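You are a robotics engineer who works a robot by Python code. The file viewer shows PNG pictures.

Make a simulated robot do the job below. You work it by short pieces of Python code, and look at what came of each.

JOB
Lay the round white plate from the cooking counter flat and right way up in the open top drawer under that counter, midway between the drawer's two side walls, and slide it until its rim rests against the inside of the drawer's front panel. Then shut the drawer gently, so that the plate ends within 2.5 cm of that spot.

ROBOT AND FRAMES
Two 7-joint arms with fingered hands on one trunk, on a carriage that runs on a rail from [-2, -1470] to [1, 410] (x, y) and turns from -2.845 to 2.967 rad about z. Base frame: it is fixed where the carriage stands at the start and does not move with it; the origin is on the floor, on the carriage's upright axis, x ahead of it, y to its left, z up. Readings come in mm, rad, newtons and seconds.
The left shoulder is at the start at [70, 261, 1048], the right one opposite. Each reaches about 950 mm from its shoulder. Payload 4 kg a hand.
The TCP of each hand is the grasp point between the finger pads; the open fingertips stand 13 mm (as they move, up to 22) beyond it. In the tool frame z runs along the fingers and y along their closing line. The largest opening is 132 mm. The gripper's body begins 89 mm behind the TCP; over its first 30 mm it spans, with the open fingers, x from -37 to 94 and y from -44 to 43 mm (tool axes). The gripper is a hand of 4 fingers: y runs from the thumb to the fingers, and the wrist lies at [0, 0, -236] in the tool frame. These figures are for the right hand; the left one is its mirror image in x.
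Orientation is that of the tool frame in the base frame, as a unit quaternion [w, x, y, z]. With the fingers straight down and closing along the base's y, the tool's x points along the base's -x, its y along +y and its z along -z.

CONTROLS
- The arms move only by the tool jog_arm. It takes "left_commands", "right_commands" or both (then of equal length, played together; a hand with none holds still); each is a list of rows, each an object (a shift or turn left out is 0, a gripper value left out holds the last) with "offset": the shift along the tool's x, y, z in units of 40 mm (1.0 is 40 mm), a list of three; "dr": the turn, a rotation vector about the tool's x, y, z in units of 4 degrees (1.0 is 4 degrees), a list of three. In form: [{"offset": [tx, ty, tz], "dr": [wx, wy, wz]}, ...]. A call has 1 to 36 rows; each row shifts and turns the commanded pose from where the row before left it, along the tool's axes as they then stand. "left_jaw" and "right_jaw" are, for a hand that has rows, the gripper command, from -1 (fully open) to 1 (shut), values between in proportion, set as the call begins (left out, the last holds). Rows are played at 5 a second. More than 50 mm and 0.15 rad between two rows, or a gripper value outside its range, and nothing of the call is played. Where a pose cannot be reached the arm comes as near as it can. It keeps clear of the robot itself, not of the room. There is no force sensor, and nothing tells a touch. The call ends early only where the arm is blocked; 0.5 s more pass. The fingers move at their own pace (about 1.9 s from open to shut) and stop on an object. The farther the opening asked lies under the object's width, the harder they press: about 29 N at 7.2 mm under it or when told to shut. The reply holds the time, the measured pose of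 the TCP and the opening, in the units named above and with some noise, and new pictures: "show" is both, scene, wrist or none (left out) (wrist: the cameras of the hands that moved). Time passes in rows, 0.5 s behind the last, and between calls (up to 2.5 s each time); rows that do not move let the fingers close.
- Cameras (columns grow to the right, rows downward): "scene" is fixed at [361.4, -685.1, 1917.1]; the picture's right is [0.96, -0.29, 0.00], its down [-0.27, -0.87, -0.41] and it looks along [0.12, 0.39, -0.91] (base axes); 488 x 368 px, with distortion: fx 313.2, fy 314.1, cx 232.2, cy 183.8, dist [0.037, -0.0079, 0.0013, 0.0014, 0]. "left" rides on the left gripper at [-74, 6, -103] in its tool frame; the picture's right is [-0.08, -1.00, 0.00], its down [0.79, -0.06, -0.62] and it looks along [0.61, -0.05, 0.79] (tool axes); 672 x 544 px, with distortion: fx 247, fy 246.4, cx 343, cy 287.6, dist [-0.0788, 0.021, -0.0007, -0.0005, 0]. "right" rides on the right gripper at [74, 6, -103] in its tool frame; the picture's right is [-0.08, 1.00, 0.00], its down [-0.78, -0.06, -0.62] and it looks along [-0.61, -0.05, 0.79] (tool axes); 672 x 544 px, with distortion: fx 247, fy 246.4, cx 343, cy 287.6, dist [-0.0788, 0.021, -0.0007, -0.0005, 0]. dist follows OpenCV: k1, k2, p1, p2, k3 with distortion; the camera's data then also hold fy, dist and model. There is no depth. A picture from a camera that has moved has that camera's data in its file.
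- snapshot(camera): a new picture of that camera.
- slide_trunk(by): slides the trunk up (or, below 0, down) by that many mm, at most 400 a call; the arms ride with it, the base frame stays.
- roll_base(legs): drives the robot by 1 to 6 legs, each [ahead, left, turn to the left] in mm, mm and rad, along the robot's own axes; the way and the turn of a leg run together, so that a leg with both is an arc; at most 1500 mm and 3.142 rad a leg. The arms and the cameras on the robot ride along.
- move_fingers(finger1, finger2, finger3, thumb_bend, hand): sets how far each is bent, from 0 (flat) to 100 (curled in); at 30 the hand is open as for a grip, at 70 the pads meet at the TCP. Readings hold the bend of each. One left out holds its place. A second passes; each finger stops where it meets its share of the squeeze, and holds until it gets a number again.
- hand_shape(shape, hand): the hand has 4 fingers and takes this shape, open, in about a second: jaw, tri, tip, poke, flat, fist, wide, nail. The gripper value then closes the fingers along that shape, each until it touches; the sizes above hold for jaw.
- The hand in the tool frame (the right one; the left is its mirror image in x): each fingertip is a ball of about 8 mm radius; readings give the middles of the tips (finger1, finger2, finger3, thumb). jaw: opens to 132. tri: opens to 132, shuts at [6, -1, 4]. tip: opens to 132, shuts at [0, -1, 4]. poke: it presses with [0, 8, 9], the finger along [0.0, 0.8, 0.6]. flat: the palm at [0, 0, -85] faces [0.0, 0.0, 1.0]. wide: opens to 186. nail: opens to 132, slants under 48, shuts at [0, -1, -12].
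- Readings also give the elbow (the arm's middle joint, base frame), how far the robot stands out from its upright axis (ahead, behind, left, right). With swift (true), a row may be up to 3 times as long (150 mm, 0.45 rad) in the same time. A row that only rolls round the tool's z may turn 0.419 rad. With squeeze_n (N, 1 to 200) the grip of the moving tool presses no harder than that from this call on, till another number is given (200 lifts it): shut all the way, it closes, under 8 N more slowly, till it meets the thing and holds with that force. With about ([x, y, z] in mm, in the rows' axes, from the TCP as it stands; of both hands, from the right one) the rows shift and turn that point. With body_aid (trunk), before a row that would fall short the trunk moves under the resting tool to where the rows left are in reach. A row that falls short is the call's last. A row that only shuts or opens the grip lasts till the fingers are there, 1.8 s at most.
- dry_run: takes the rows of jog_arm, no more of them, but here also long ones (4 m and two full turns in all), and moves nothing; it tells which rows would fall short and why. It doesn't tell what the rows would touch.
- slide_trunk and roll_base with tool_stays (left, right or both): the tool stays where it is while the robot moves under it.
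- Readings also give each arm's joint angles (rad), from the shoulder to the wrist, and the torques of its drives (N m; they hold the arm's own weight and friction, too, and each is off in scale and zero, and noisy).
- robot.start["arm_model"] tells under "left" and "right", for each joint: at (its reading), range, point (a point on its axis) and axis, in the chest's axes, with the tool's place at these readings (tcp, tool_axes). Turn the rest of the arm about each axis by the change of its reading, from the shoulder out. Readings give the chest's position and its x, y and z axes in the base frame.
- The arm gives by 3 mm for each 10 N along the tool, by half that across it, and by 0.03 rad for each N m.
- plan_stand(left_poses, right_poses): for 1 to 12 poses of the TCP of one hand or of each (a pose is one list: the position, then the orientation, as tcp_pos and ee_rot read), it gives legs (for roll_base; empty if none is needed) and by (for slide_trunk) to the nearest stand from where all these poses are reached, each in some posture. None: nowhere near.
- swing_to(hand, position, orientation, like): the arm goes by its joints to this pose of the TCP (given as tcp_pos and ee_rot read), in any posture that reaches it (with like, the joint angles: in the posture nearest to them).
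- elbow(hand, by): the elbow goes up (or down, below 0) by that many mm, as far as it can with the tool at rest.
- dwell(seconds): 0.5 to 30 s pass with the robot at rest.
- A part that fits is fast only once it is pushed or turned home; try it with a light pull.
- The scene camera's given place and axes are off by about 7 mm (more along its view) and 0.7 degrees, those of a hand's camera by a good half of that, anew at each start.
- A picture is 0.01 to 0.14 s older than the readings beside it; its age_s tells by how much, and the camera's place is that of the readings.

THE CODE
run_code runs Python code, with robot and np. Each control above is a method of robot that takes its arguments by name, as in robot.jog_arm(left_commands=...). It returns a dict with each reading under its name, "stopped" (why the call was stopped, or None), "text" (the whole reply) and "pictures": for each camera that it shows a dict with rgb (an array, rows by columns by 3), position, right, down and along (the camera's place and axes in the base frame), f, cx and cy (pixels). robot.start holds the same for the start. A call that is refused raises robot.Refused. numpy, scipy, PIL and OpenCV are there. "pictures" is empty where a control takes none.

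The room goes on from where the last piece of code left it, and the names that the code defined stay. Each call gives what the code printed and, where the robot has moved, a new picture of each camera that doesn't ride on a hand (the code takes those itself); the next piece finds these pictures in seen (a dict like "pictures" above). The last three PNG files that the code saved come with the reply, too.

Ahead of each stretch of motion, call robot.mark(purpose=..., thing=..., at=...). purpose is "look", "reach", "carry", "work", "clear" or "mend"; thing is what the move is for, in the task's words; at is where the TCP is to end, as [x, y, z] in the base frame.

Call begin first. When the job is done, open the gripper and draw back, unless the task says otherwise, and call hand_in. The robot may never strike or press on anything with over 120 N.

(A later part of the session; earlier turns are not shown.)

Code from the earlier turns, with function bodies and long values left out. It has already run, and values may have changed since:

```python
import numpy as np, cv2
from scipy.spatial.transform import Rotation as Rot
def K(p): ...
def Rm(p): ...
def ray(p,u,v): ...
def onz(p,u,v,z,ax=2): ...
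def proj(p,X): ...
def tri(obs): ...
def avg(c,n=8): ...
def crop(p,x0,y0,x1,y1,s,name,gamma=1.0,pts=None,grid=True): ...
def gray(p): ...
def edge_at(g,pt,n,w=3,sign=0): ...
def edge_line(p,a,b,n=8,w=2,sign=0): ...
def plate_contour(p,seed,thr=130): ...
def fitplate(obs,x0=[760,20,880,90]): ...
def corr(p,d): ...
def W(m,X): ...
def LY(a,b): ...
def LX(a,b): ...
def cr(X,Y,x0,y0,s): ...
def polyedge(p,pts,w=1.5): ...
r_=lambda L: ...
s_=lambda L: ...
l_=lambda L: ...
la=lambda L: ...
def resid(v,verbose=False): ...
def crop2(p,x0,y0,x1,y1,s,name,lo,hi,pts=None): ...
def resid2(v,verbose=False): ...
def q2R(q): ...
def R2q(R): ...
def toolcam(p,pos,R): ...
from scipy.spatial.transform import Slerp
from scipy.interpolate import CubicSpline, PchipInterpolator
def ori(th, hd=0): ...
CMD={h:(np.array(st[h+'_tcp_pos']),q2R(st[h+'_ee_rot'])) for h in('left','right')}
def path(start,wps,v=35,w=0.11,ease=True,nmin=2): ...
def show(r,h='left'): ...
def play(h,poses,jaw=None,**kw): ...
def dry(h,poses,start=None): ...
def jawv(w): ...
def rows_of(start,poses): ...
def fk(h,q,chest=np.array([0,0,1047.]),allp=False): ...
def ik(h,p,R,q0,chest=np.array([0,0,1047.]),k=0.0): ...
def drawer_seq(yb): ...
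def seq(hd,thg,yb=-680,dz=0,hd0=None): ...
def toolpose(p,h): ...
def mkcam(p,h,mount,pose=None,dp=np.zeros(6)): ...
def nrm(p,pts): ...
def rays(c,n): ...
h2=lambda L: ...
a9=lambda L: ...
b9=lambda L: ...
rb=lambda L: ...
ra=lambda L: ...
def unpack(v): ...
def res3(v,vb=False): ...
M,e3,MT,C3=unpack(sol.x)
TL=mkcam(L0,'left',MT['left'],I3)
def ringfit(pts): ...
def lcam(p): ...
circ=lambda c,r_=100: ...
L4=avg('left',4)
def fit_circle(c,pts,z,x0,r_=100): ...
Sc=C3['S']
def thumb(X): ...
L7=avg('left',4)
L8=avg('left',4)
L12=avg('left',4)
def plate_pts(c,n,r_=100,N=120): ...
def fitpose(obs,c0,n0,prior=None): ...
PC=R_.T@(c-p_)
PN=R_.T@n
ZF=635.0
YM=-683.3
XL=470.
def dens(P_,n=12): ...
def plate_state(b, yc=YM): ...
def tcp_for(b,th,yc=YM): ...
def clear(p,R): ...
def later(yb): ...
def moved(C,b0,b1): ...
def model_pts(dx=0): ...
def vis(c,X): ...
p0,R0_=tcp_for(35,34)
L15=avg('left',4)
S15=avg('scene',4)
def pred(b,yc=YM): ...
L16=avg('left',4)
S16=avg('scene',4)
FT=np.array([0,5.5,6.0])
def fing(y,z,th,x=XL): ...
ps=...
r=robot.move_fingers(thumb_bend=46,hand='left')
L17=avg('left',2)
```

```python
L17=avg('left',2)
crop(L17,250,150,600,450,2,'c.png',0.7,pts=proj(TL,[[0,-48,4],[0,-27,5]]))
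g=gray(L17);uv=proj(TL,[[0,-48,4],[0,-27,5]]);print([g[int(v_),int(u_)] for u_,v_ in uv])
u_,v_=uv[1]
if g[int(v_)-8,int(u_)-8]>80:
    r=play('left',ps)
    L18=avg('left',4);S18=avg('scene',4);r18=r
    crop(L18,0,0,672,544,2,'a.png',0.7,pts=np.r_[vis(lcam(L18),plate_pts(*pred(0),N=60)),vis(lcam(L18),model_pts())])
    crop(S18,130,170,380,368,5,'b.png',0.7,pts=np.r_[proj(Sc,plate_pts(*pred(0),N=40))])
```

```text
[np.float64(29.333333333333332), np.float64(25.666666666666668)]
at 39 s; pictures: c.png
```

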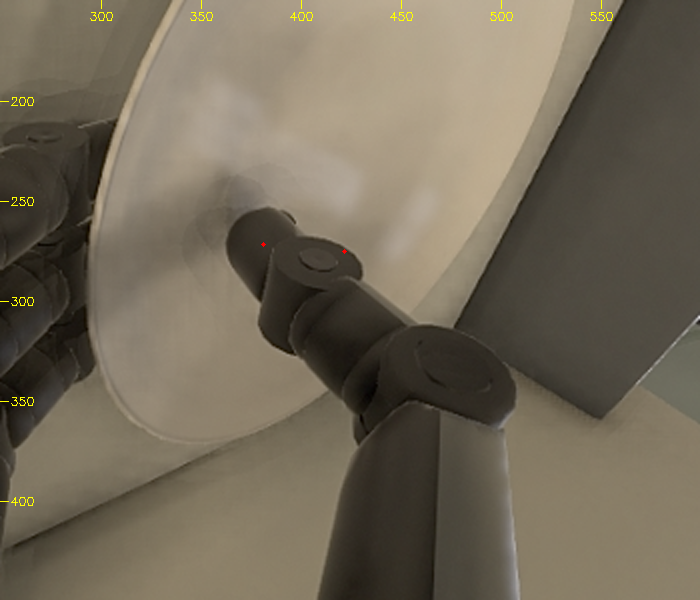

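```python
r=robot.move_fingers(thumb_bend=40,hand='left');show(r);print(r['text'][-600:])
L17=avg('left',2)
crop(L17,250,150,600,450,2,'c.png',0.7,pts=proj(TL,[[0,-48,4],[0,-27,5]]))
```

```text
t 40.2 stopped None
left tcp [ 472.5 -608.6  658. ] err [ 2.5 -1.   0.7] rot err [-0.02 -0.25 -0.05] w 50.7 bend [70.0, 70.0, 70.0, 47.0]
 tips tool [[-22.7, 6.1, 5.2], [0.2, 7.9, 7.8], [23.0, 6.3, 5.6], [-0.4, -55.1, 3.9]]
 tips base [[495.2, -605.9, 650.5], [472.3, -605.7, 647.3], [449.5, -605.9, 649.9], [472.7, -658.3, 682.2]]
 q [1.566, 0.766, -1.744, 1.892, -1.37, 0.939, -0.543] tau [19.54, -1.62, 9.11, 1.2, 1.1, -0.33, -0.02] elbow [360.7, -179.8, 904.6] chest [-0.5, -675.0, 909.4]
.0]
right_grip_width: 132.0
right_shape: jaw
right_bend: [30.0, 30.0, 30.0, 30.0]
right_fingertips: [[22.4, 73.7, 5.3], [-0.2, 74.6, 4.8], [-23.1, 73.9, 5.0], [0.4, -75.3, 3.8]]
right_joint angles: [0.288, 2.485, -0.225, 1.693, -0.688, 1.623, 1.47]
right_joint torques: [2.14, 10.86, 8.6, -4.68, 0.53, -0.01, 0.22]
right_elbow: [12.8, -1168.4, 1196.7]
trunk travel left (down, up): [-384.0, 556.0]
robot x, y, heading: [-3.4, -674.3, -0.003]
stands out: [582.0, 219.0, 1296.0, 1005.0]
chest position: [-0.5, -675.0, 909.4]
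chest axes: [[1.0, -0.0032, -0.0001], [0.0032, 1.0, 0.0], [0.0001, 0.0, 1.0]]
at 40 s; pictures: scene, c.png
```

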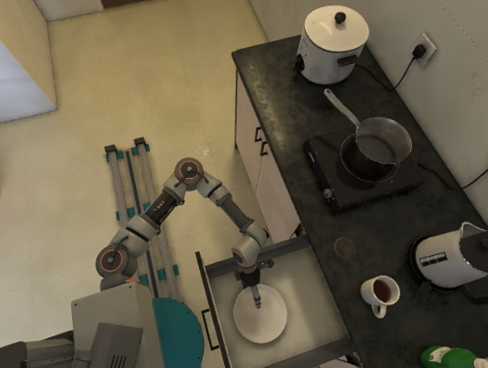

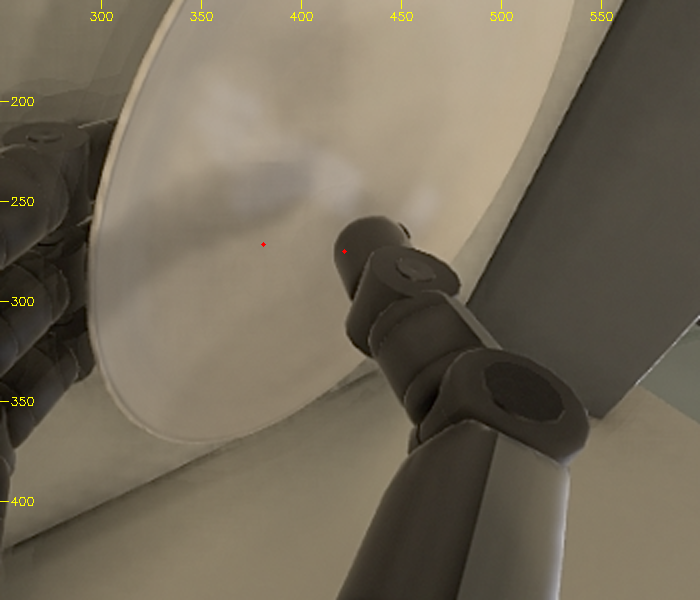

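```python
r=play('left',ps)
L18=avg('left',4);S18=avg('scene',4);r18=r
crop(L18,0,0,672,544,2,'a.png',0.7,pts=np.r_[vis(lcam(L18),plate_pts(*pred(0),N=60)),vis(lcam(L18),model_pts())])
crop(S18,130,170,380,368,5,'b.png',0.7,pts=np.r_[proj(Sc,plate_pts(*pred(0),N=40))])
```

```text
t 42.6 stopped None
left tcp [ 471.6 -573.7  654.3] err [ 1.6 -0.3 -0.6] rot err [ 0.13 -0.33  0.14] w 56.4 bend [71.0, 69.0, 71.0, 41.0]
 tips tool [[-22.7, 6.1, 5.2], [0.2, 7.9, 7.8], [23.0, 6.3, 5.6], [0.1, -62.3, 3.9]]
 tips base [[494.3, -568.5, 648.3], [471.4, -567.3, 645.3], [448.6, -568.5, 647.6], [471.6, -635.7, 661.1]]
 q [1.74, 0.637, -1.852, 1.866, -1.431, 1.196, -0.384] tau [19.82, -2.62, 8.14, 0.14, 0.8, 0.1, -0.03] elbow [386.3, -216.7, 950.4] chest [0.2, -675.2, 905.5]
at 43 s; pictures: scene, a.png, b.png
```

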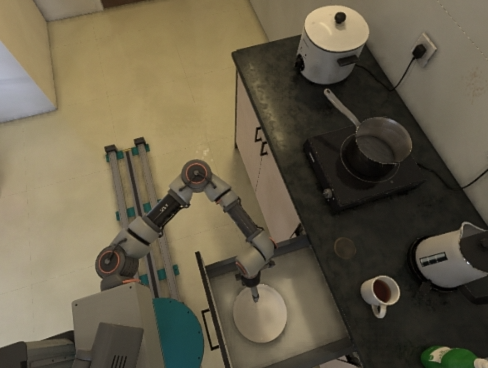

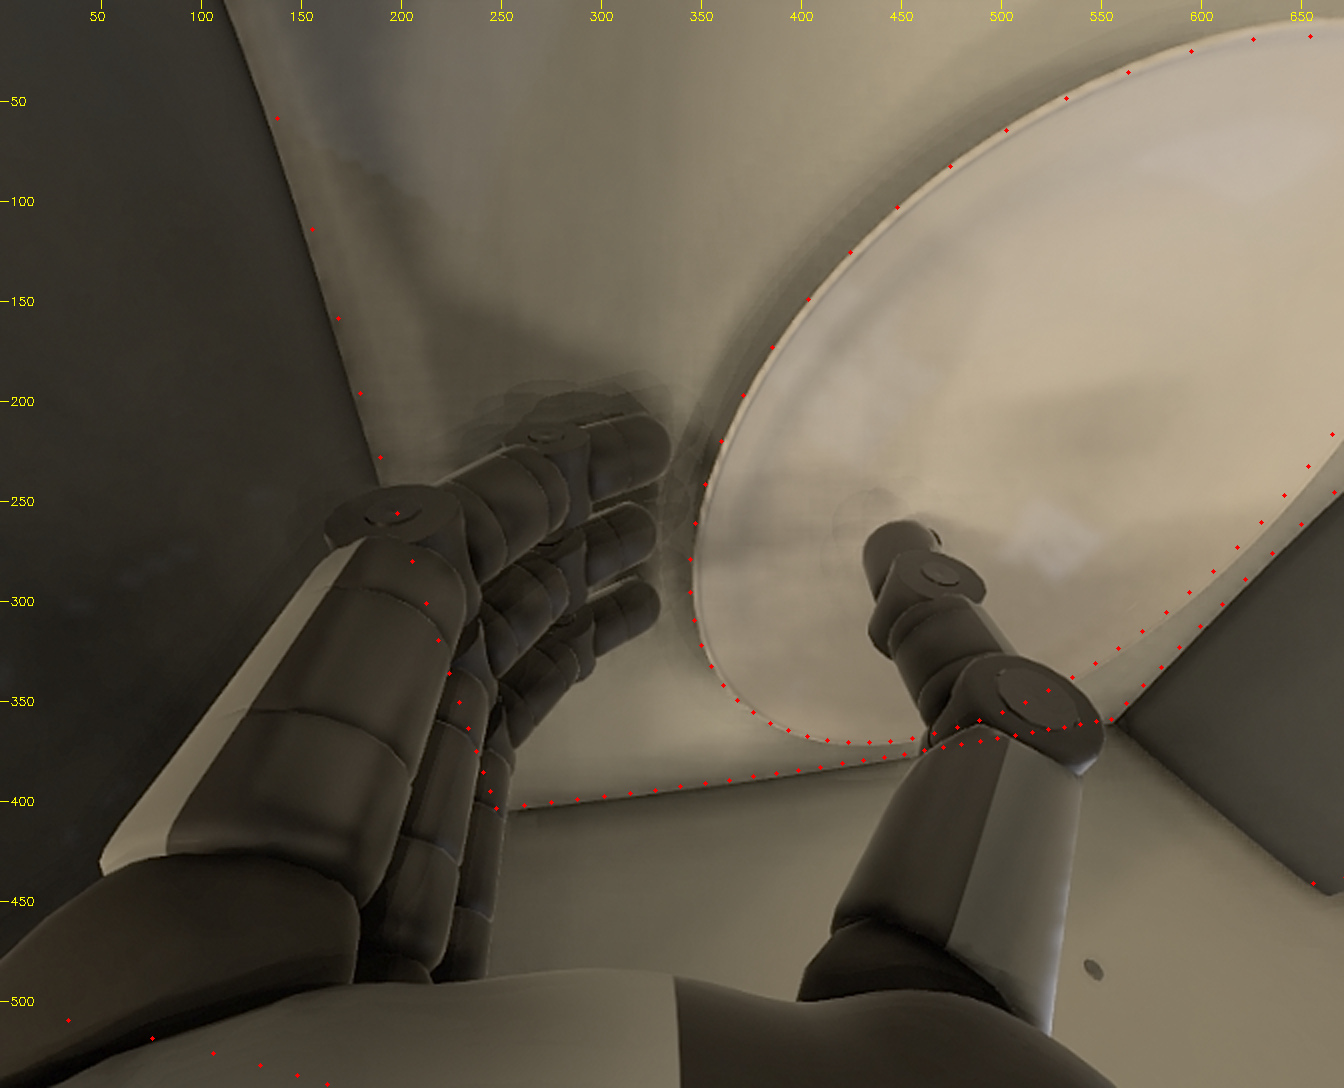

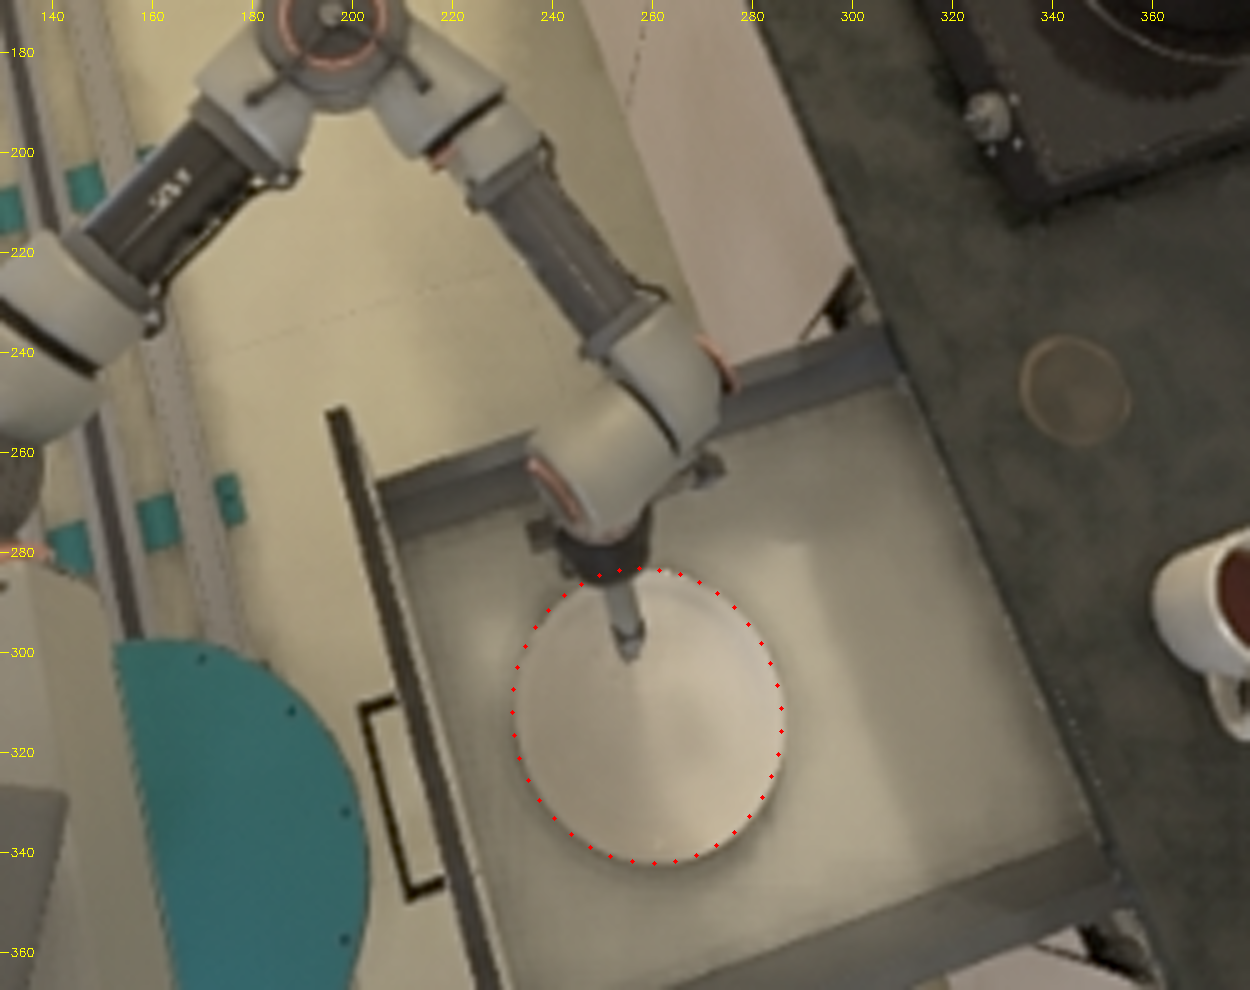

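```python
def rim_edges(p,cam,c,n,w=3,keep=None,N=60):
    P_=plate_pts(c,n,N=N);uv=proj(cam,P_);cu=proj(cam,[c])[0];g=gray(p);out=[]
    for i in range(N):
        if not(4<uv[i,0]<g.shape[1]-5 and 4<uv[i,1]<g.shape[0]-5): continue
        if keep is not None and not keep(*uv[i]): continue
        t=uv[(i+1)%N]-uv[i-1];nn=np.array([-t[1],t[0]]);nn*=np.sign(nn@(uv[i]-cu))
        out.append(edge_at(g,uv[i],nn,w,-1))
    return np.array(out)
c0,n0=pred(0);c18=lcam(L18)
eS=rim_edges(S18,Sc,c0,n0,2.5,lambda u_,v_:v_>290);eL=rim_edges(L18,c18,c0,n0,7,lambda u_,v_:u_<450 or v_<200,N=90)
c,n,e=fitpose([(Sc,eS,0.4),(c18,eL,0.7)],c0,n0);print(c,n,e)
print(fit_circle(Sc,eS,c[2],[470,-683]),fit_circle(c18,eL,c[2],[470,-683]))
HP=-103.6;Rp=ori(90,HP)
FA=np.array([23,46.7,6]);TB=np.array([0,-48,4]);MIDT=(FA+TB)/2
def pusher(x,z=651,y=YM): return np.array([x,y,z])-Rp@MIDT,Rp
print([ (pusher(580)[0]+Rp@a).round(1) for a in(FA,TB,[-23,46.7,6],[-94,6,-103])])
xs_=c[0]+96.3+12
ps=path(CMD['left'],[((478,-582,688),ori(82,-91)),((540,-645,697),ori(87,-98)),pusher(xs_,680),pusher(xs_)],v=22,w=0.08)
for p,R in ps:
    T_=np.array([p+R@np.array(a) for a in([23,47,6],[0,47,6],[-23,47,6],[0,-48,4],[0,-62,4],[0,7,7])]);d=np.hypot(T_[:,0]-c[0],T_[:,1]-c[1])
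    print(p.round(),clear(p,R),np.where(d<110,T_[:,2]-8-657,99).min().round())
dry('left',ps)
```

```text
[ 471.16767488 -683.61575208  656.98664968] [0.00467835 0.00354342 0.99998278] 0.3389566822626351
(array([ 472.3, -684. ]), np.float64(0.4)) (array([ 471. , -683.4]), np.float64(0.13))
[array([ 580. , -634.6,  650. ]), array([ 580., -732.,  652.]), array([ 624.7, -645.4,  650. ]), array([ 684.1, -701.6,  759. ])]
[ 471. -574.  664.] (np.float64(22.7), np.float64(15.4)) 3.0
[ 475. -578.  682.] (np.float64(30.4), np.float64(33.0)) 20.0
[ 482. -586.  690.] (np.float64(40.6), np.float64(41.4)) 17.0
[ 495. -600.  693.] (np.float64(55.6), np.float64(44.9)) 21.0
[ 511. -617.  696.] (np.float64(73.9), np.float64(47.2)) 23.0
[ 529. -635.  697.] (np.float64(92.4), np.float64(48.5)) 23.0
[ 546. -650.  697.] (np.float64(108.6), np.float64(48.7)) 24.0
[ 567. -667.  695.] (np.float64(126.1), np.float64(46.5)) 22.0
[ 585. -681.  690.] (np.float64(140.2), np.float64(41.8)) 99.0
[ 591. -685.  682.] (np.float64(143.6), np.float64(34.2)) 99.0
[ 591. -685.  665.] (np.float64(140.6), np.float64(17.5)) 99.0
[ 591. -685.  656.] (np.float64(138.9), np.float64(8.0)) 99.0
every row is in reach
left fingertips at the last pose, as now bent (base frame): [[616.0, -685.0, 651.0], [594.0, -677.0, 650.0], [571.0, -674.0, 651.0], [578.0, -746.0, 652.0]]
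at 43 s; pictures: scene
```

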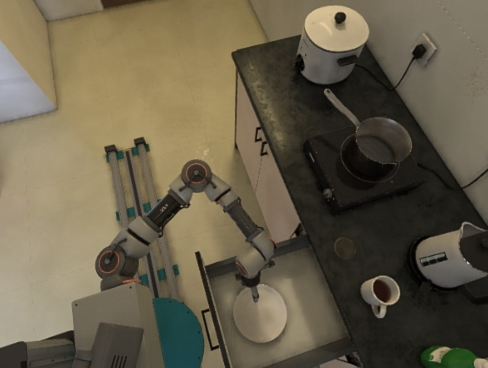

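```python
ZT=653
ps=path(CMD['left'],[((478,-582,688),ori(82,-91)),((540,-645,697),ori(87,-98)),pusher(xs_-1,682),pusher(xs_-1,ZT)],v=22,w=0.08)
robot.mark(purpose='reach',thing='round white plate',at=[float(a) for a in ps[-1][0]])
r=play('left',ps,jaw=jawv(80),squeeze_n=200)
L19=avg('left',4);S19=avg('scene',4);r19=r
crop(L19,0,0,672,544,2,'a.png',0.7,pts=np.r_[vis(lcam(L19),plate_pts(c,[0,0,1],N=60)),vis(lcam(L19),model_pts())])
```

```text
t 45.5 stopped None
left tcp [ 591.6 -684.5  659.8] err [1.8 0.9 1.8] rot err [ 0.09 -0.24 -0.18] w 78.3 bend [46.0, 46.0, 46.0, 47.0]
 tips tool [[-22.7, 47.8, 4.4], [0.4, 47.6, 4.9], [23.7, 47.5, 4.8], [-0.3, -48.9, 4.1]]
 tips base [[625.1, -643.5, 655.6], [602.6, -638.2, 655.0], [579.9, -632.7, 655.0], [580.3, -732.1, 655.6]]
 q [1.7, 0.141, -1.847, 1.169, -1.351, 1.388, -0.817] tau [24.15, -0.36, 7.15, -1.48, 0.71, 0.24, -0.02] elbow [442.6, -392.1, 950.0] chest [-1.8, -675.1, 908.2]
at 45 s; pictures: scene, a.png
```

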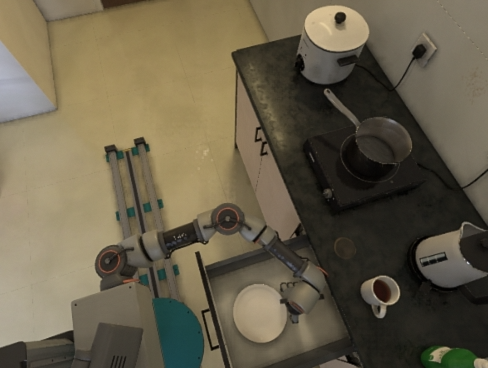

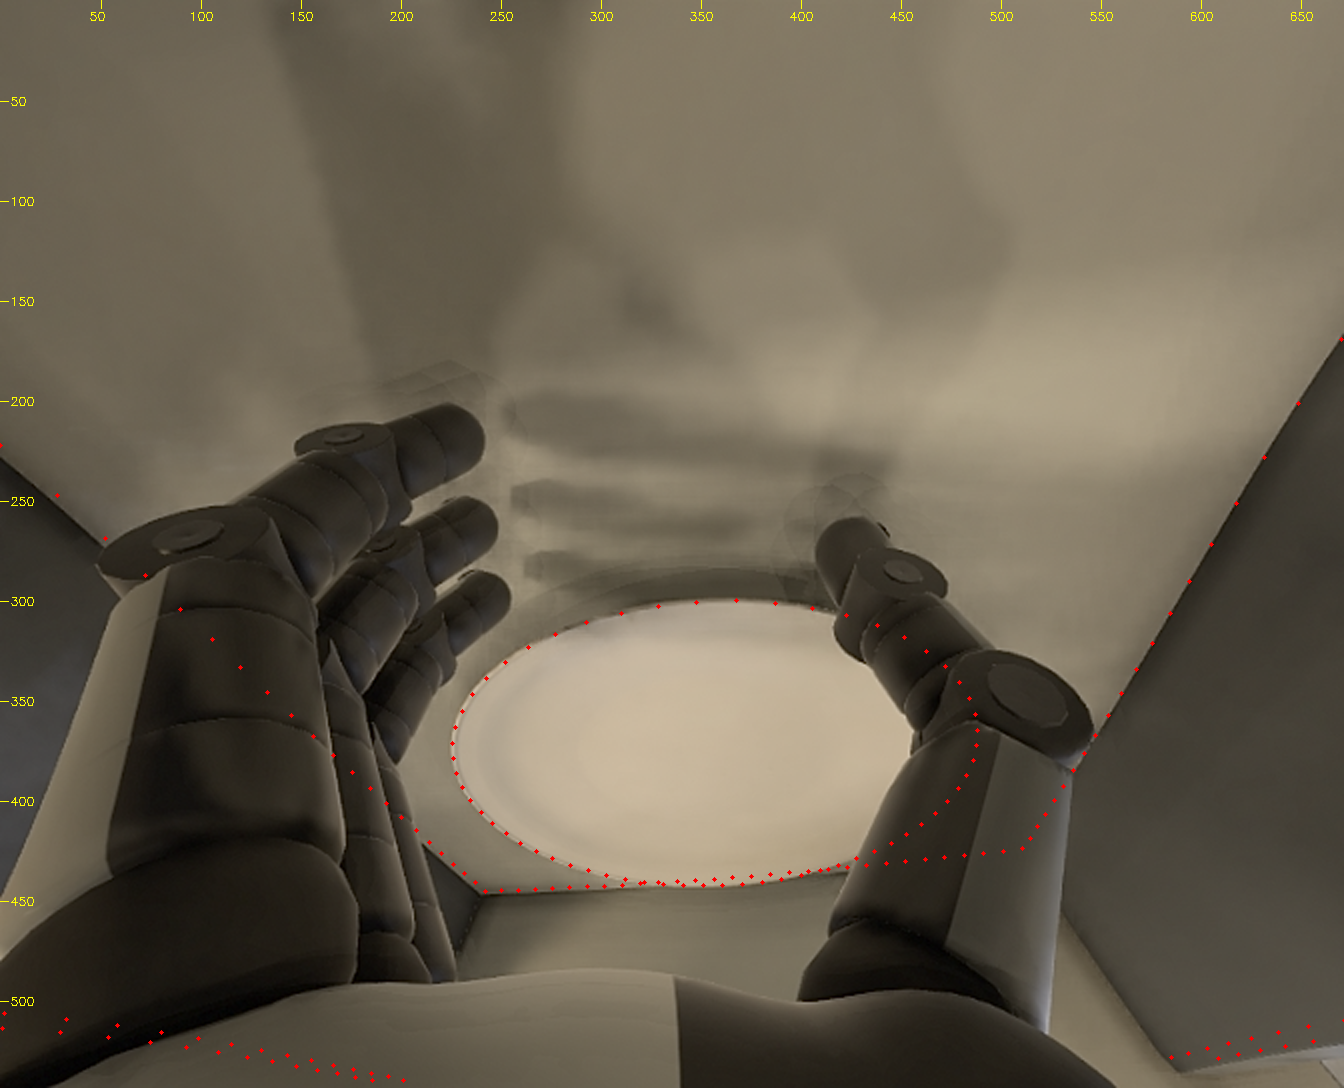

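```python
xs=[575,569,562,554,546,538,531,525,520,517,515,513.5]
ps=[pusher(x,ZT-1.5 if i==0 else ZT-2.5,YM-0.5) for i,x in enumerate(xs)]
robot.mark(purpose='work',thing='round white plate',at=[float(a) for a in ps[-1][0]])
r=play('left',ps)
L20=avg('left',6);S20=avg('scene',8);r20=r;c20=lcam(L20)
c0=np.array([421,YM,657.]);n0=np.array([0,0,1.])
eL=rim_edges(L20,c20,c0,n0,5,lambda u_,v_:u_<400 and u_>235,N=90)
print(fit_circle(c20,eL,657,[421,-683]))
crop(L20,150,230,600,544,3,'a.png',0.7,pts=np.r_[vis(c20,plate_pts(c0,n0,N=30))])
crop(S20,185,240,345,368,8,'b.png',0.7,pts=np.r_[proj(Sc,plate_pts(c0,n0,N=20))])
```

```text
t 48.0 stopped None
left tcp [ 526.9 -687.4  655.2] err [ 2.1 -1.5 -0.3] rot err [ 0.09 -0.24 -0.18] w 80.7 bend [46.0, 46.0, 45.0, 46.0]
 tips tool [[-22.7, 47.8, 4.4], [0.4, 47.6, 4.9], [22.4, 48.5, 6.3], [0.1, -49.9, 3.7]]
 tips base [[560.4, -646.4, 651.0], [537.9, -641.1, 650.4], [516.7, -635.0, 648.9], [514.9, -735.8, 651.4]]
 q [1.724, 0.192, -1.845, 1.424, -1.384, 1.354, -0.616] tau [22.81, -0.75, 7.62, -0.61, 0.88, 0.3, -0.01] elbow [438.1, -374.3, 957.9] chest [-1.7, -675.1, 908.2]
(array([ 420.7, -681.2]), np.float64(0.38))
at 48 s; pictures: scene, a.png, b.png
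```

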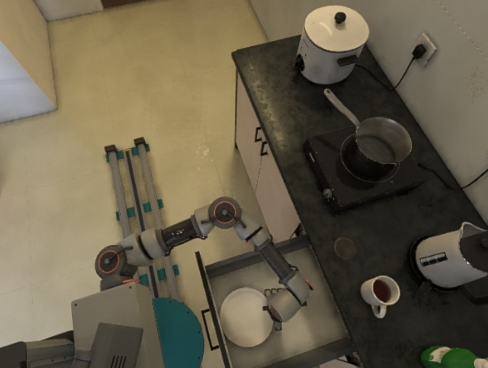

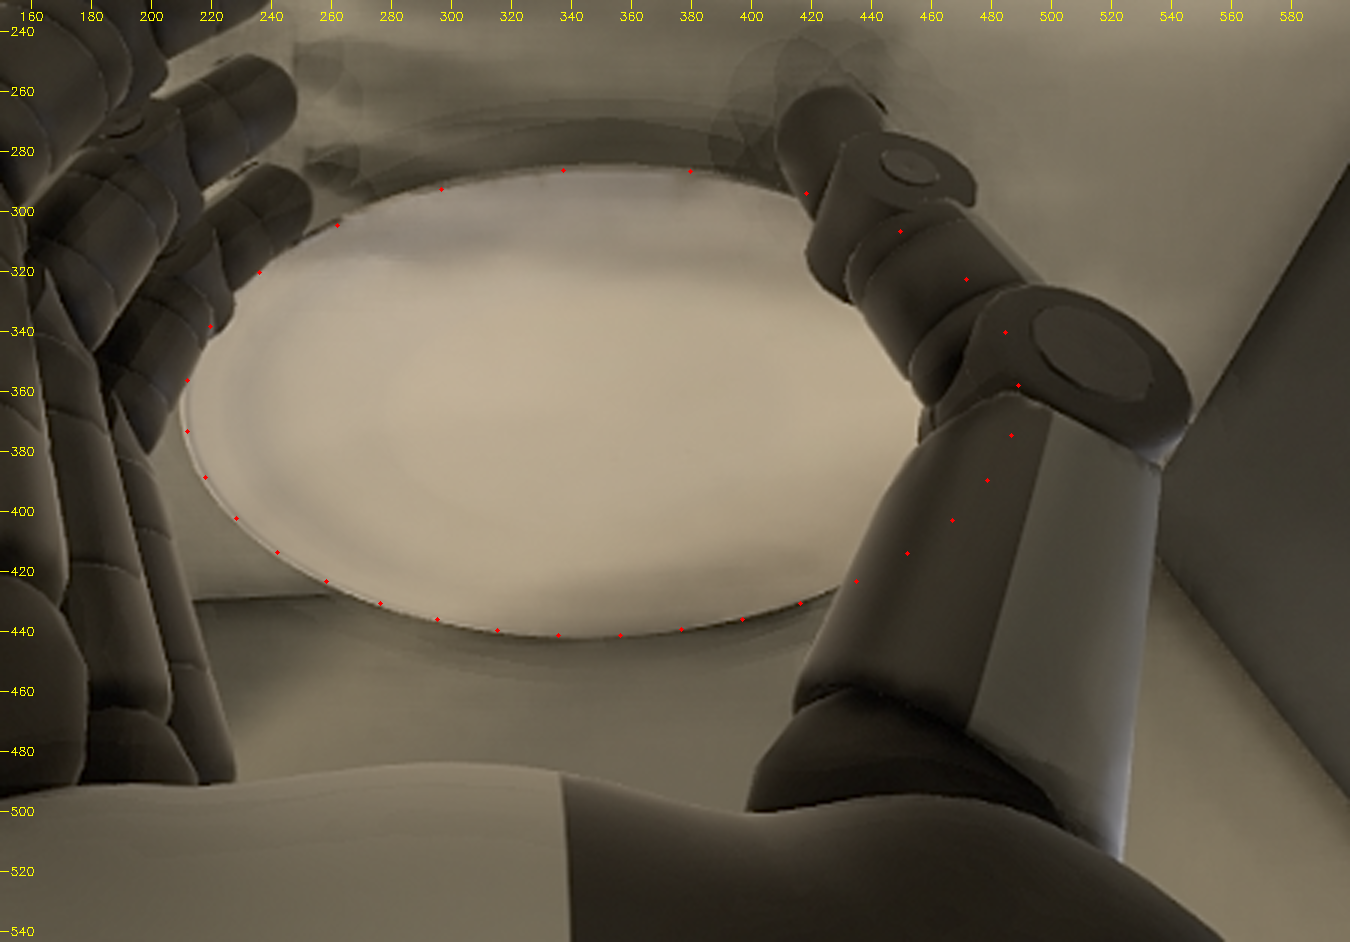

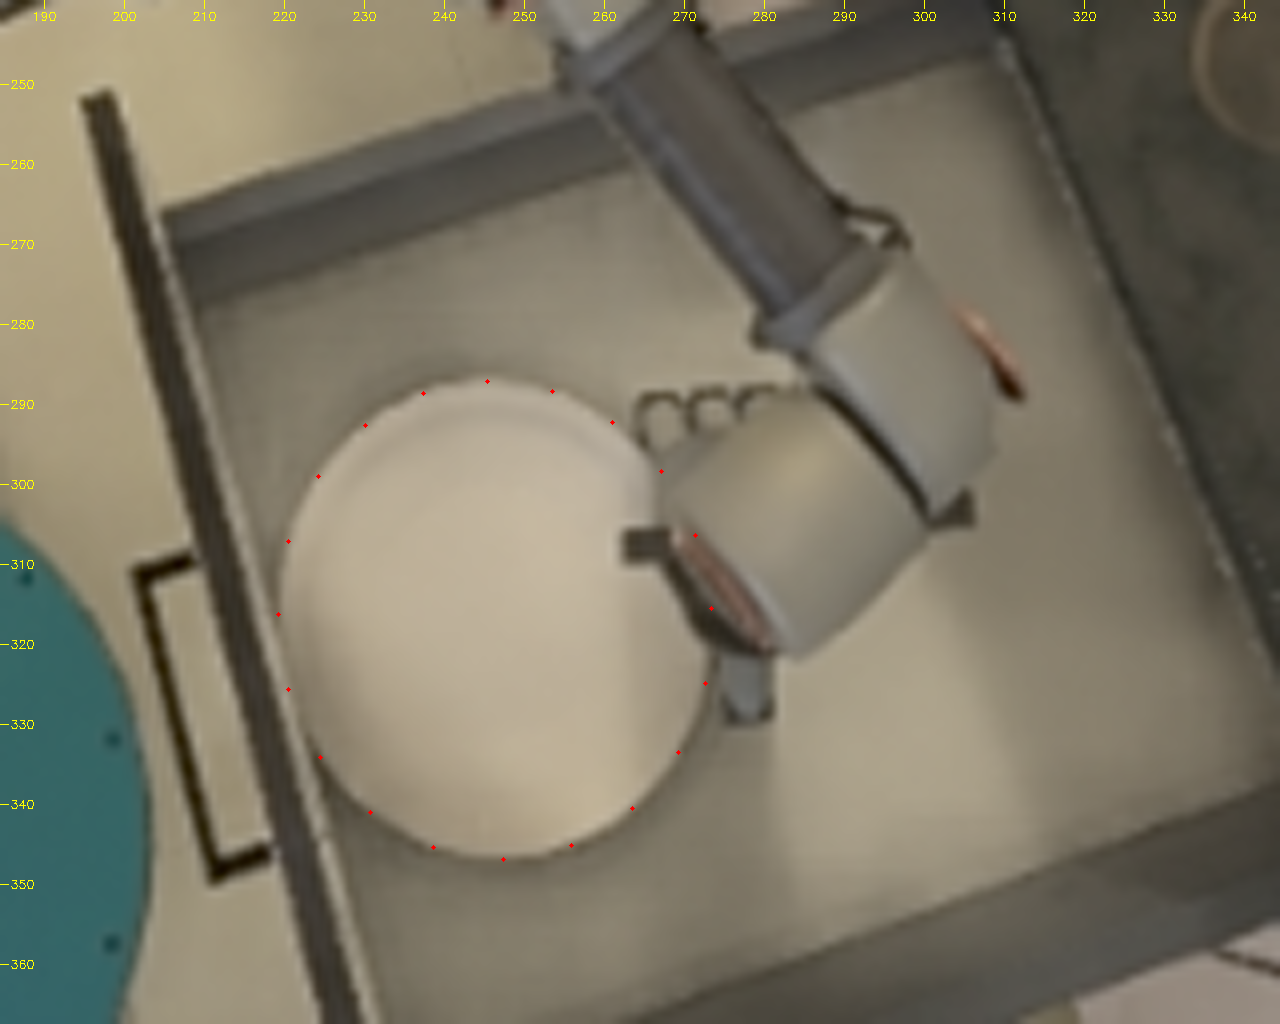

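```python
def panel_x(S):
    o=[]
    for key in('xo','xi'):
        uv=proj(Sc,[W(M,[M[key],y,M['zp']]) for y in np.r_[np.linspace(-450,-600,8),np.linspace(-760,-800,3)]]);e_=polyedge(S,uv,1.5);o.append(np.mean([onz(Sc,u_,v_,M['zp'])[0] for u_,v_ in e_]))
    return np.round(o,2)
print(panel_x(S18),panel_x(S19),panel_x(S20))
def gapL(L):
    cc=lcam(L)
    uv=proj(cc,[[321,y,636.5] for y in np.linspace(-530,-590,6)]);e_=polyedge(L,uv,3)
    fl=np.array([onz(cc,u_,v_,636.5) for u_,v_ in e_])
    eL=rim_edges(L,cc,np.array([421,-682,657.]),[0,0,1.],4,lambda u_,v_:u_<420 and v_>395,N=120)
    X=np.array([onz(cc,u_,v_,657) for u_,v_ in eL]);return fl[:,0].round(1),np.sort(X[:,0])[:5].round(1),fit_circle(cc,eL,657,[421,-683])
print(gapL(L20))
def plateS(S,x=421):
    eS=rim_edges(S,Sc,np.array([x,-682.5,657.]),[0,0,1.],2,lambda u_,v_:u_<262 and not(u_<223),N=90);return fit_circle(Sc,eS,657,[x,-683])
print(plateS(S20))
crop2(S20,205,300,240,345,24,'a.png',40,190)
crop2(L20,200,395,450,480,5,'b.png',40,170)
```

```text
[305.08 320.57] [304.94 320.69] [304.87 320.65]
(array([322.6, 322.3, 322.3, 327.9, 314.9, 314. ]), array([320.2, 320.7, 320.9, 321. , 321.1]), (array([ 420.6, -681.3]), np.float64(0.48)))
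(array([ 421.2, -682.7]), np.float64(0.37))
at 48 s; pictures: a.png, b.png
```

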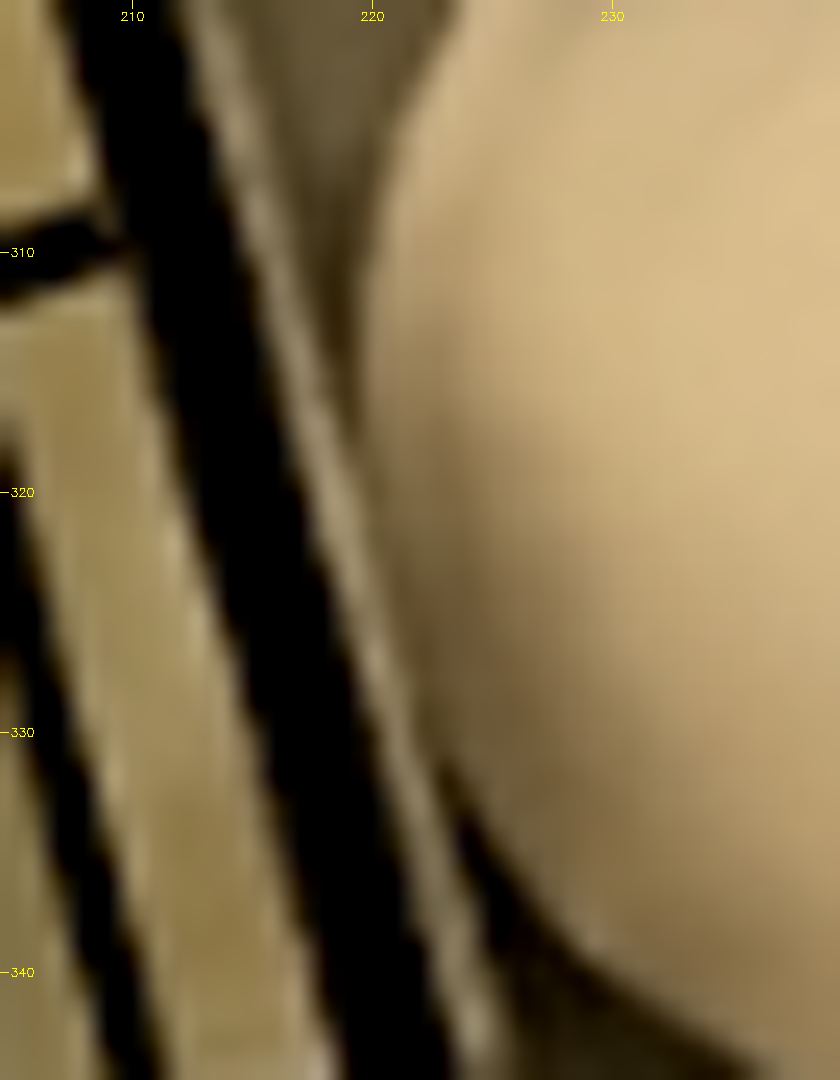

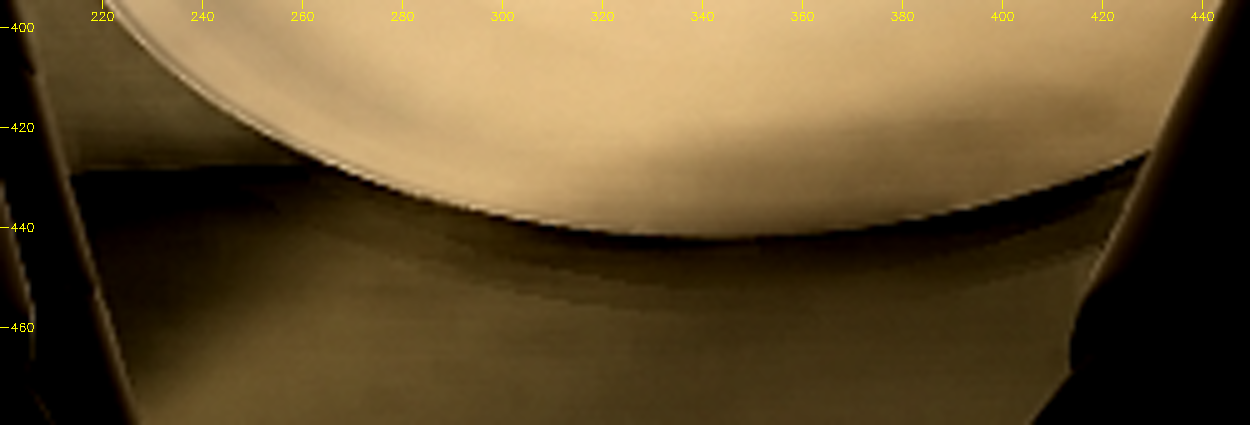

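```python
r=play('left',[pusher(512.2,ZT-2.5,YM-0.5),pusher(511,ZT-2.5,YM-0.5)])
L21=avg('left',6);S21=avg('scene',8);r21=r
print(panel_x(S21),plateS(S21),gapL(L21))
```

```text
t 48.8 stopped None
left tcp [ 524.3 -687.4  654.4] err [ 2.  -1.5 -1.1] rot err [-0.01 -0.11 -0.18] w 79.6 bend [46.0, 46.0, 46.0, 46.0]
 tips tool [[-22.7, 47.8, 4.4], [0.4, 47.6, 4.9], [23.8, 48.1, 5.0], [0.0, -50.0, 3.2]]
 tips base [[557.7, -646.4, 650.1], [535.3, -641.1, 649.5], [512.7, -635.0, 649.4], [512.4, -736.0, 651.2]]
 q [1.726, 0.195, -1.845, 1.435, -1.386, 1.353, -0.609] tau [23.05, -0.92, 8.72, 0.13, 1.33, 0.43, -0.03] elbow [440.3, -372.8, 956.8] chest [-1.6, -675.1, 908.2]
[303.18 318.96] (array([ 418.9, -682.9]), np.float64(0.51)) (array([319.4, 320. , 319.6, 326.7, 313.5, 324.3]), array([316.5, 316.8, 317.5, 317.7, 317.8]), (array([ 417. , -681.5]), np.float64(0.47)))
at 49 s; pictures: scene
```

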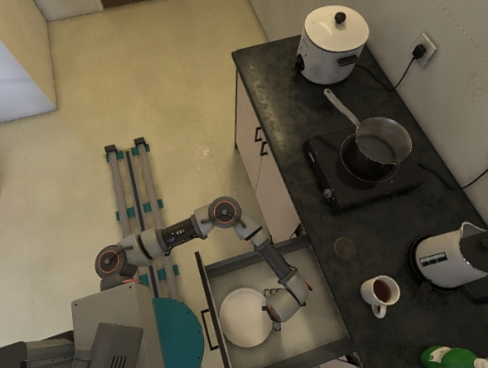

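```python
print('screw',onz(lcam(L15),356.5,450.5,321,0),onz(lcam(L18),546.3,484.3,321,0),onz(C3['L'],556,302,321,0),onz(C3['L'],593.5,304,321,0))
print('door handle base',tri([(lcam(L4),366.3,252.3),(lcam(L12),101.3,254.3),(lcam(L8),359,258.3)]))
print('door gap',tri([(lcam(L4),310,219),(lcam(L7),300+0,0)])[0] if False else '')
R21=avg('right',4);cr21=mkcam(R21,'right',MT['right'])
print('2nd drawer top-left corner',tri([(C3['R'],366.7,274.3),(C3['R1'],371.5,303.7)]))
for nm,cam,uv in[('R',C3['R'],(366.7,274.3)),('R1',C3['R1'],(371.5,303.7))]: print(nm,onz(cam,*uv,M['ypl'],1))
print('2nd drawer top-right corner',onz(cr21,440,299.5,M['ypr'],1))
print('chest',[onz(Sc,u_,v_,z).round() for u_,v_,z in[(133,283,1000),(140,368,1000),(152,299,800)]])
crop(R21,380,80,672,400,4,'a.png',0.6)
crop(S21,60,230,240,368,7,'b.png',0.7)
```

```text
screw [ 321.         -622.36705426  736.19078389] [ 321.         -739.45924762  736.63104294] [ 321.         -623.26871579  732.70918239] [ 321.         -739.93505265  732.73835259]
door handle base (array([596.62655773, 138.1753707 , 907.72909369]), [array([ 71.2, -75.3]), array([ 8. , 58.8]), array([-108.6,   13. ])])
door gap 
2nd drawer top-left corner (array([ 726.92138966, -437.10360131,  604.62947688]), [array([ 0.3, -0.1]), array([-0.3,  0.1])])
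R [ 764.5854956  -434.72950296  551.9725496 ]
R1 [ 741.73685135 -434.72950296  588.2880653 ]
2nd drawer top-right corner [ 720.97158292 -930.00430693  606.59853376]
chest [array([ 129., -510., 1000.]), array([ 111., -717., 1000.]), array([ 130., -540.,  800.])]
at 49 s; pictures: a.png, b.png
```

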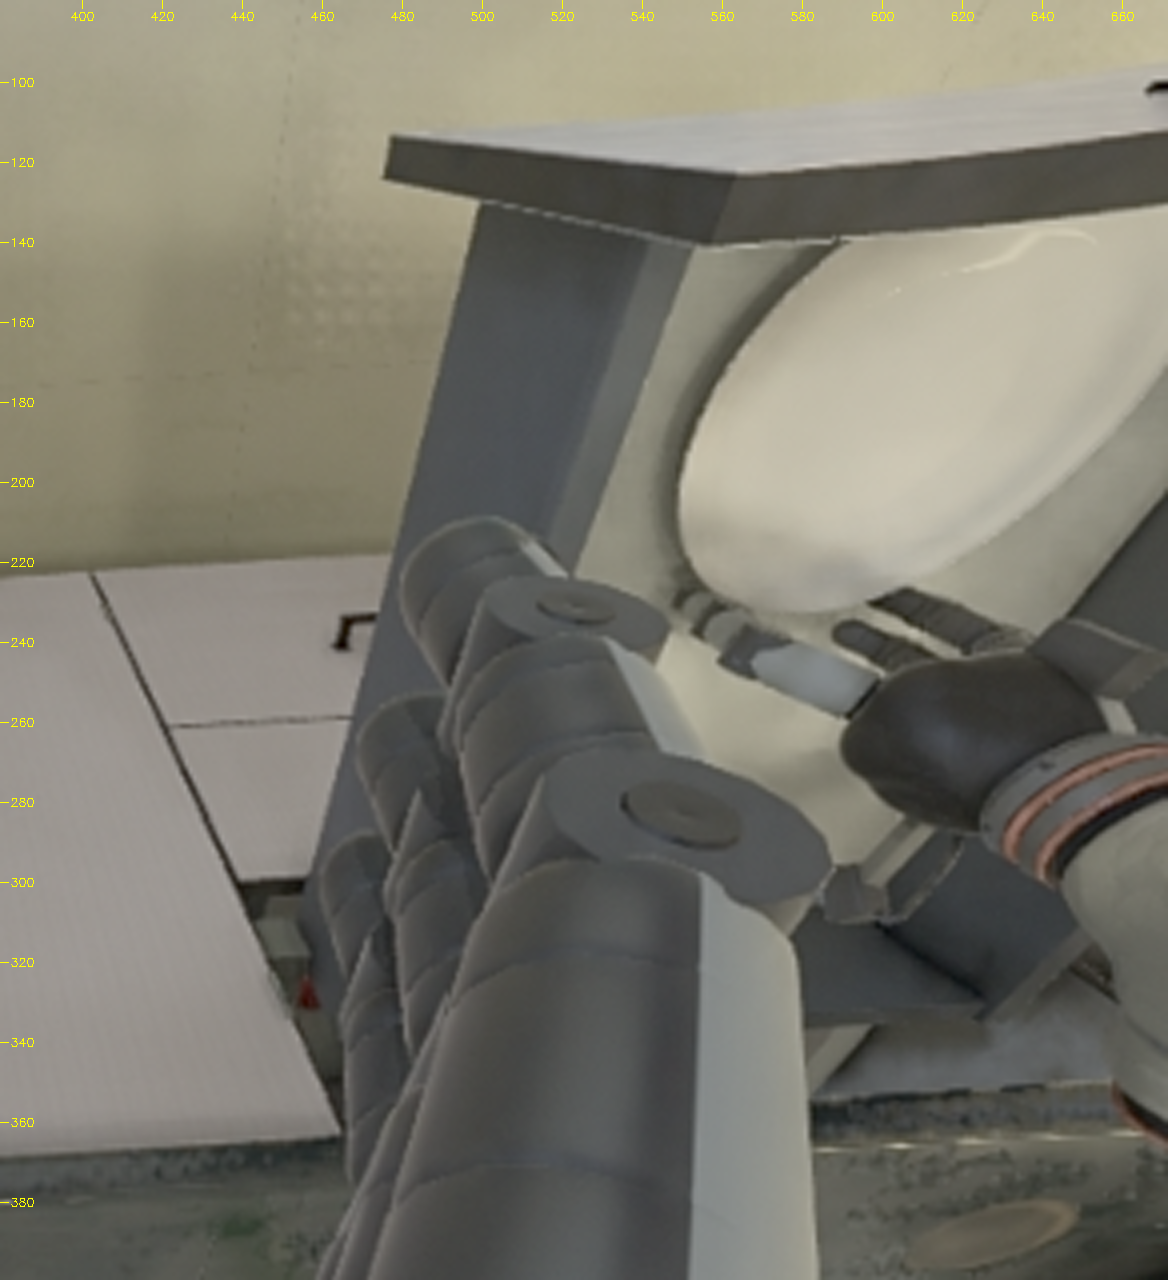

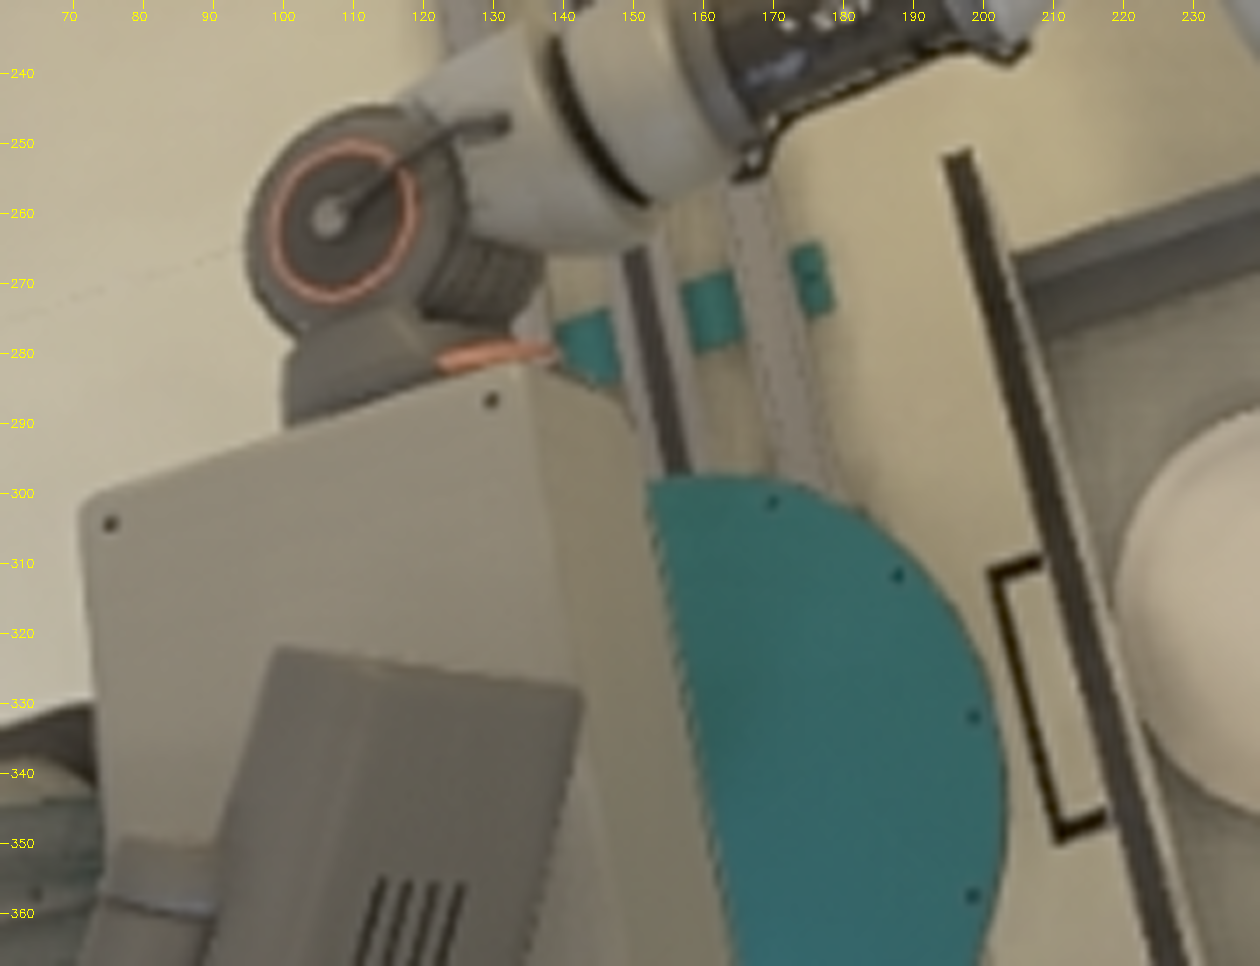

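```python
def pathn(start,wps,n,v=35,w=0.11):
    Ps=np.array([start[0]]+[np.array(a,float) for a,_ in wps]);Rs=Rot.from_matrix([start[1]]+[b for _,b in wps])
    seg=np.maximum(np.linalg.norm(np.diff(Ps,axis=0),axis=1)/v,(Rs[:-1].inv()*Rs[1:]).magnitude()/w)+1e-6
    T=np.r_[0,np.cumsum(seg)];fp=PchipInterpolator(T,Ps);sl=Slerp(T,Rs)
    sp=np.ones(n);sp[[0,-1]]=0.25;sp[[1,-2]]=0.55;sp[[2,-3]]=0.85
    t=np.clip(np.cumsum(sp)/sp.sum()*T[-1],0,T[-1]);return list(zip(fp(t),sl(t).as_matrix()))
pr_=(np.array(r21['right_tcp_pos'])+toolpose(R21,'right')[0])/2;print(pr_,CMD['right'][0])
CMD['right']=(pr_,CMD['right'][1])
FR=np.array([-23,37,5.5]);TR=np.array([0,-39,4.]);MR=(FR+TR)/2;PSI=np.degrees(np.arctan2(23,76))
def rpose(x,tau,z=733,y=-682):
    R=Rot.from_euler('y',-tau,degrees=True).as_matrix()@Rot.from_euler('z',PSI,degrees=True).as_matrix()@np.diag([-1.,1,-1])
    return np.array([x,y,z])-R@MR,R
p,R=rpose(252,0);print(p,[(p+R@a).round(1) for a in(FR,TR,np.array([94,6,-103]),np.array([-52,20,-100]))]);p,R=rpose(680,35);print(p,[(p+R@a).round(1) for a in(FR,TR,np.array([94,6,-103]),np.array([-52,20,-100]))])
pr=pathn(CMD['right'],[rpose(285,0,930,-990),rpose(254,0,810,-760),rpose(252,0,733)],21)
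pl=pathn(CMD['left'],[(CMD['left'][0]+[10,0,14],Rp),((535,-670,760),Rp),((530,-560,880),ori(88,-97)),((520,-420,910),ori(85,-90))],21)
for (a,_),(b,_) in zip(pl,pr):print(a.round(),b.round())
print(robot.dry_run(left_commands=rows_of(CMD['left'],pl),right_commands=rows_of(CMD['right'],pr))['text'])
dry('right',pr+[rpose(300,3),rpose(400,15),rpose(550,30),rpose(690,35),rpose(590,35,770)])
```

```text
[  345.3124496  -1159.73316587  1001.77498963] [  347.04401818 -1159.65381682  1002.7       ]
[ 240.70334417 -684.37393492  737.75      ] [array([ 252. , -642.3,  732.2]), array([ 252. , -721.7,  733.8]), array([ 149. , -705.9,  840.8]), array([ 284.7, -650.2,  837.8])]
[ 668.02183321 -684.37393492  730.41147662] [array([ 680.4, -642.3,  732.4]), array([ 679.6, -721.7,  733.6]), array([ 533.8, -705.9,  762.2]), array([ 646.7, -650.2,  837.6])]
[ 526. -686.  660.] [  342. -1153.   999.]
[ 532. -686.  670.] [  334. -1139.   994.]
[ 534. -685.  689.] [  322. -1116.   986.]
[ 534. -681.  712.] [  309. -1090.   976.]
[ 535. -677.  735.] [  297. -1063.   965.]
[ 535. -671.  757.] [  286. -1036.   954.]
[ 535. -663.  777.] [  278. -1009.   942.]
[ 535. -652.  797.] [ 272. -982.  930.]
[ 534. -638.  817.] [ 266. -955.  918.]
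[ 533. -622.  836.] [ 261. -927.  905.]
[ 532. -604.  852.] [ 257. -899.  892.]
[ 531. -585.  867.] [ 253. -871.  879.]
[ 530. -566.  877.] [ 249. -843.  865.]
[ 529. -547.  885.] [ 246. -816.  849.]
[ 528. -528.  892.] [ 244. -790.  833.]
[ 527. -506.  898.] [ 243. -765.  816.]
[ 525. -484.  903.] [ 242. -741.  798.]
[ 523. -461.  907.] [ 241. -719.  776.]
[ 522. -440.  909.] [ 241. -701.  757.]
[ 520. -426.  910.] [ 241. -689.  744.]
[ 520. -420.  910.] [ 241. -684.  738.]
right hand would fall short: row 15, 16, 17, 18, 19, 20, 21 (row 15: joint 2 at its end (1 is at the shoulder); short by 7.0 mm and 0.0 rad; another posture of the arm reaches the last pose; with body_aid the robot looks for a place from which the rows are in reach)
left fingertips at the last pose, as now bent (base frame): [[544.0, -373.0, 902.0], [521.0, -373.0, 902.0], [498.0, -373.0, 902.0], [521.0, -471.0, 912.0]]
right fingertips at the last pose, as now bent (base frame): [[198.0, -619.0, 733.0], [220.0, -612.0, 733.0], [242.0, -605.0, 733.0], [263.0, -755.0, 734.0]]
right hand would fall short: row 15, 16, 17, 18, 19, 20, 21, 22, 23, 24, 25, 26 (row 15: joint 2 at its end (1 is at the shoulder); short by 7.0 mm and 0.0 rad; the last pose is in reach with the trunk moved by -250.0 mm; with body_aid the robot looks for a place from which the rows are in reach)
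right fingertips at the last pose, as now bent (base frame): [[546.0, -619.0, 739.0], [564.0, -612.0, 751.0], [582.0, -605.0, 764.0], [598.0, -754.0, 777.0]]
at 49 s; pictures: scene
```

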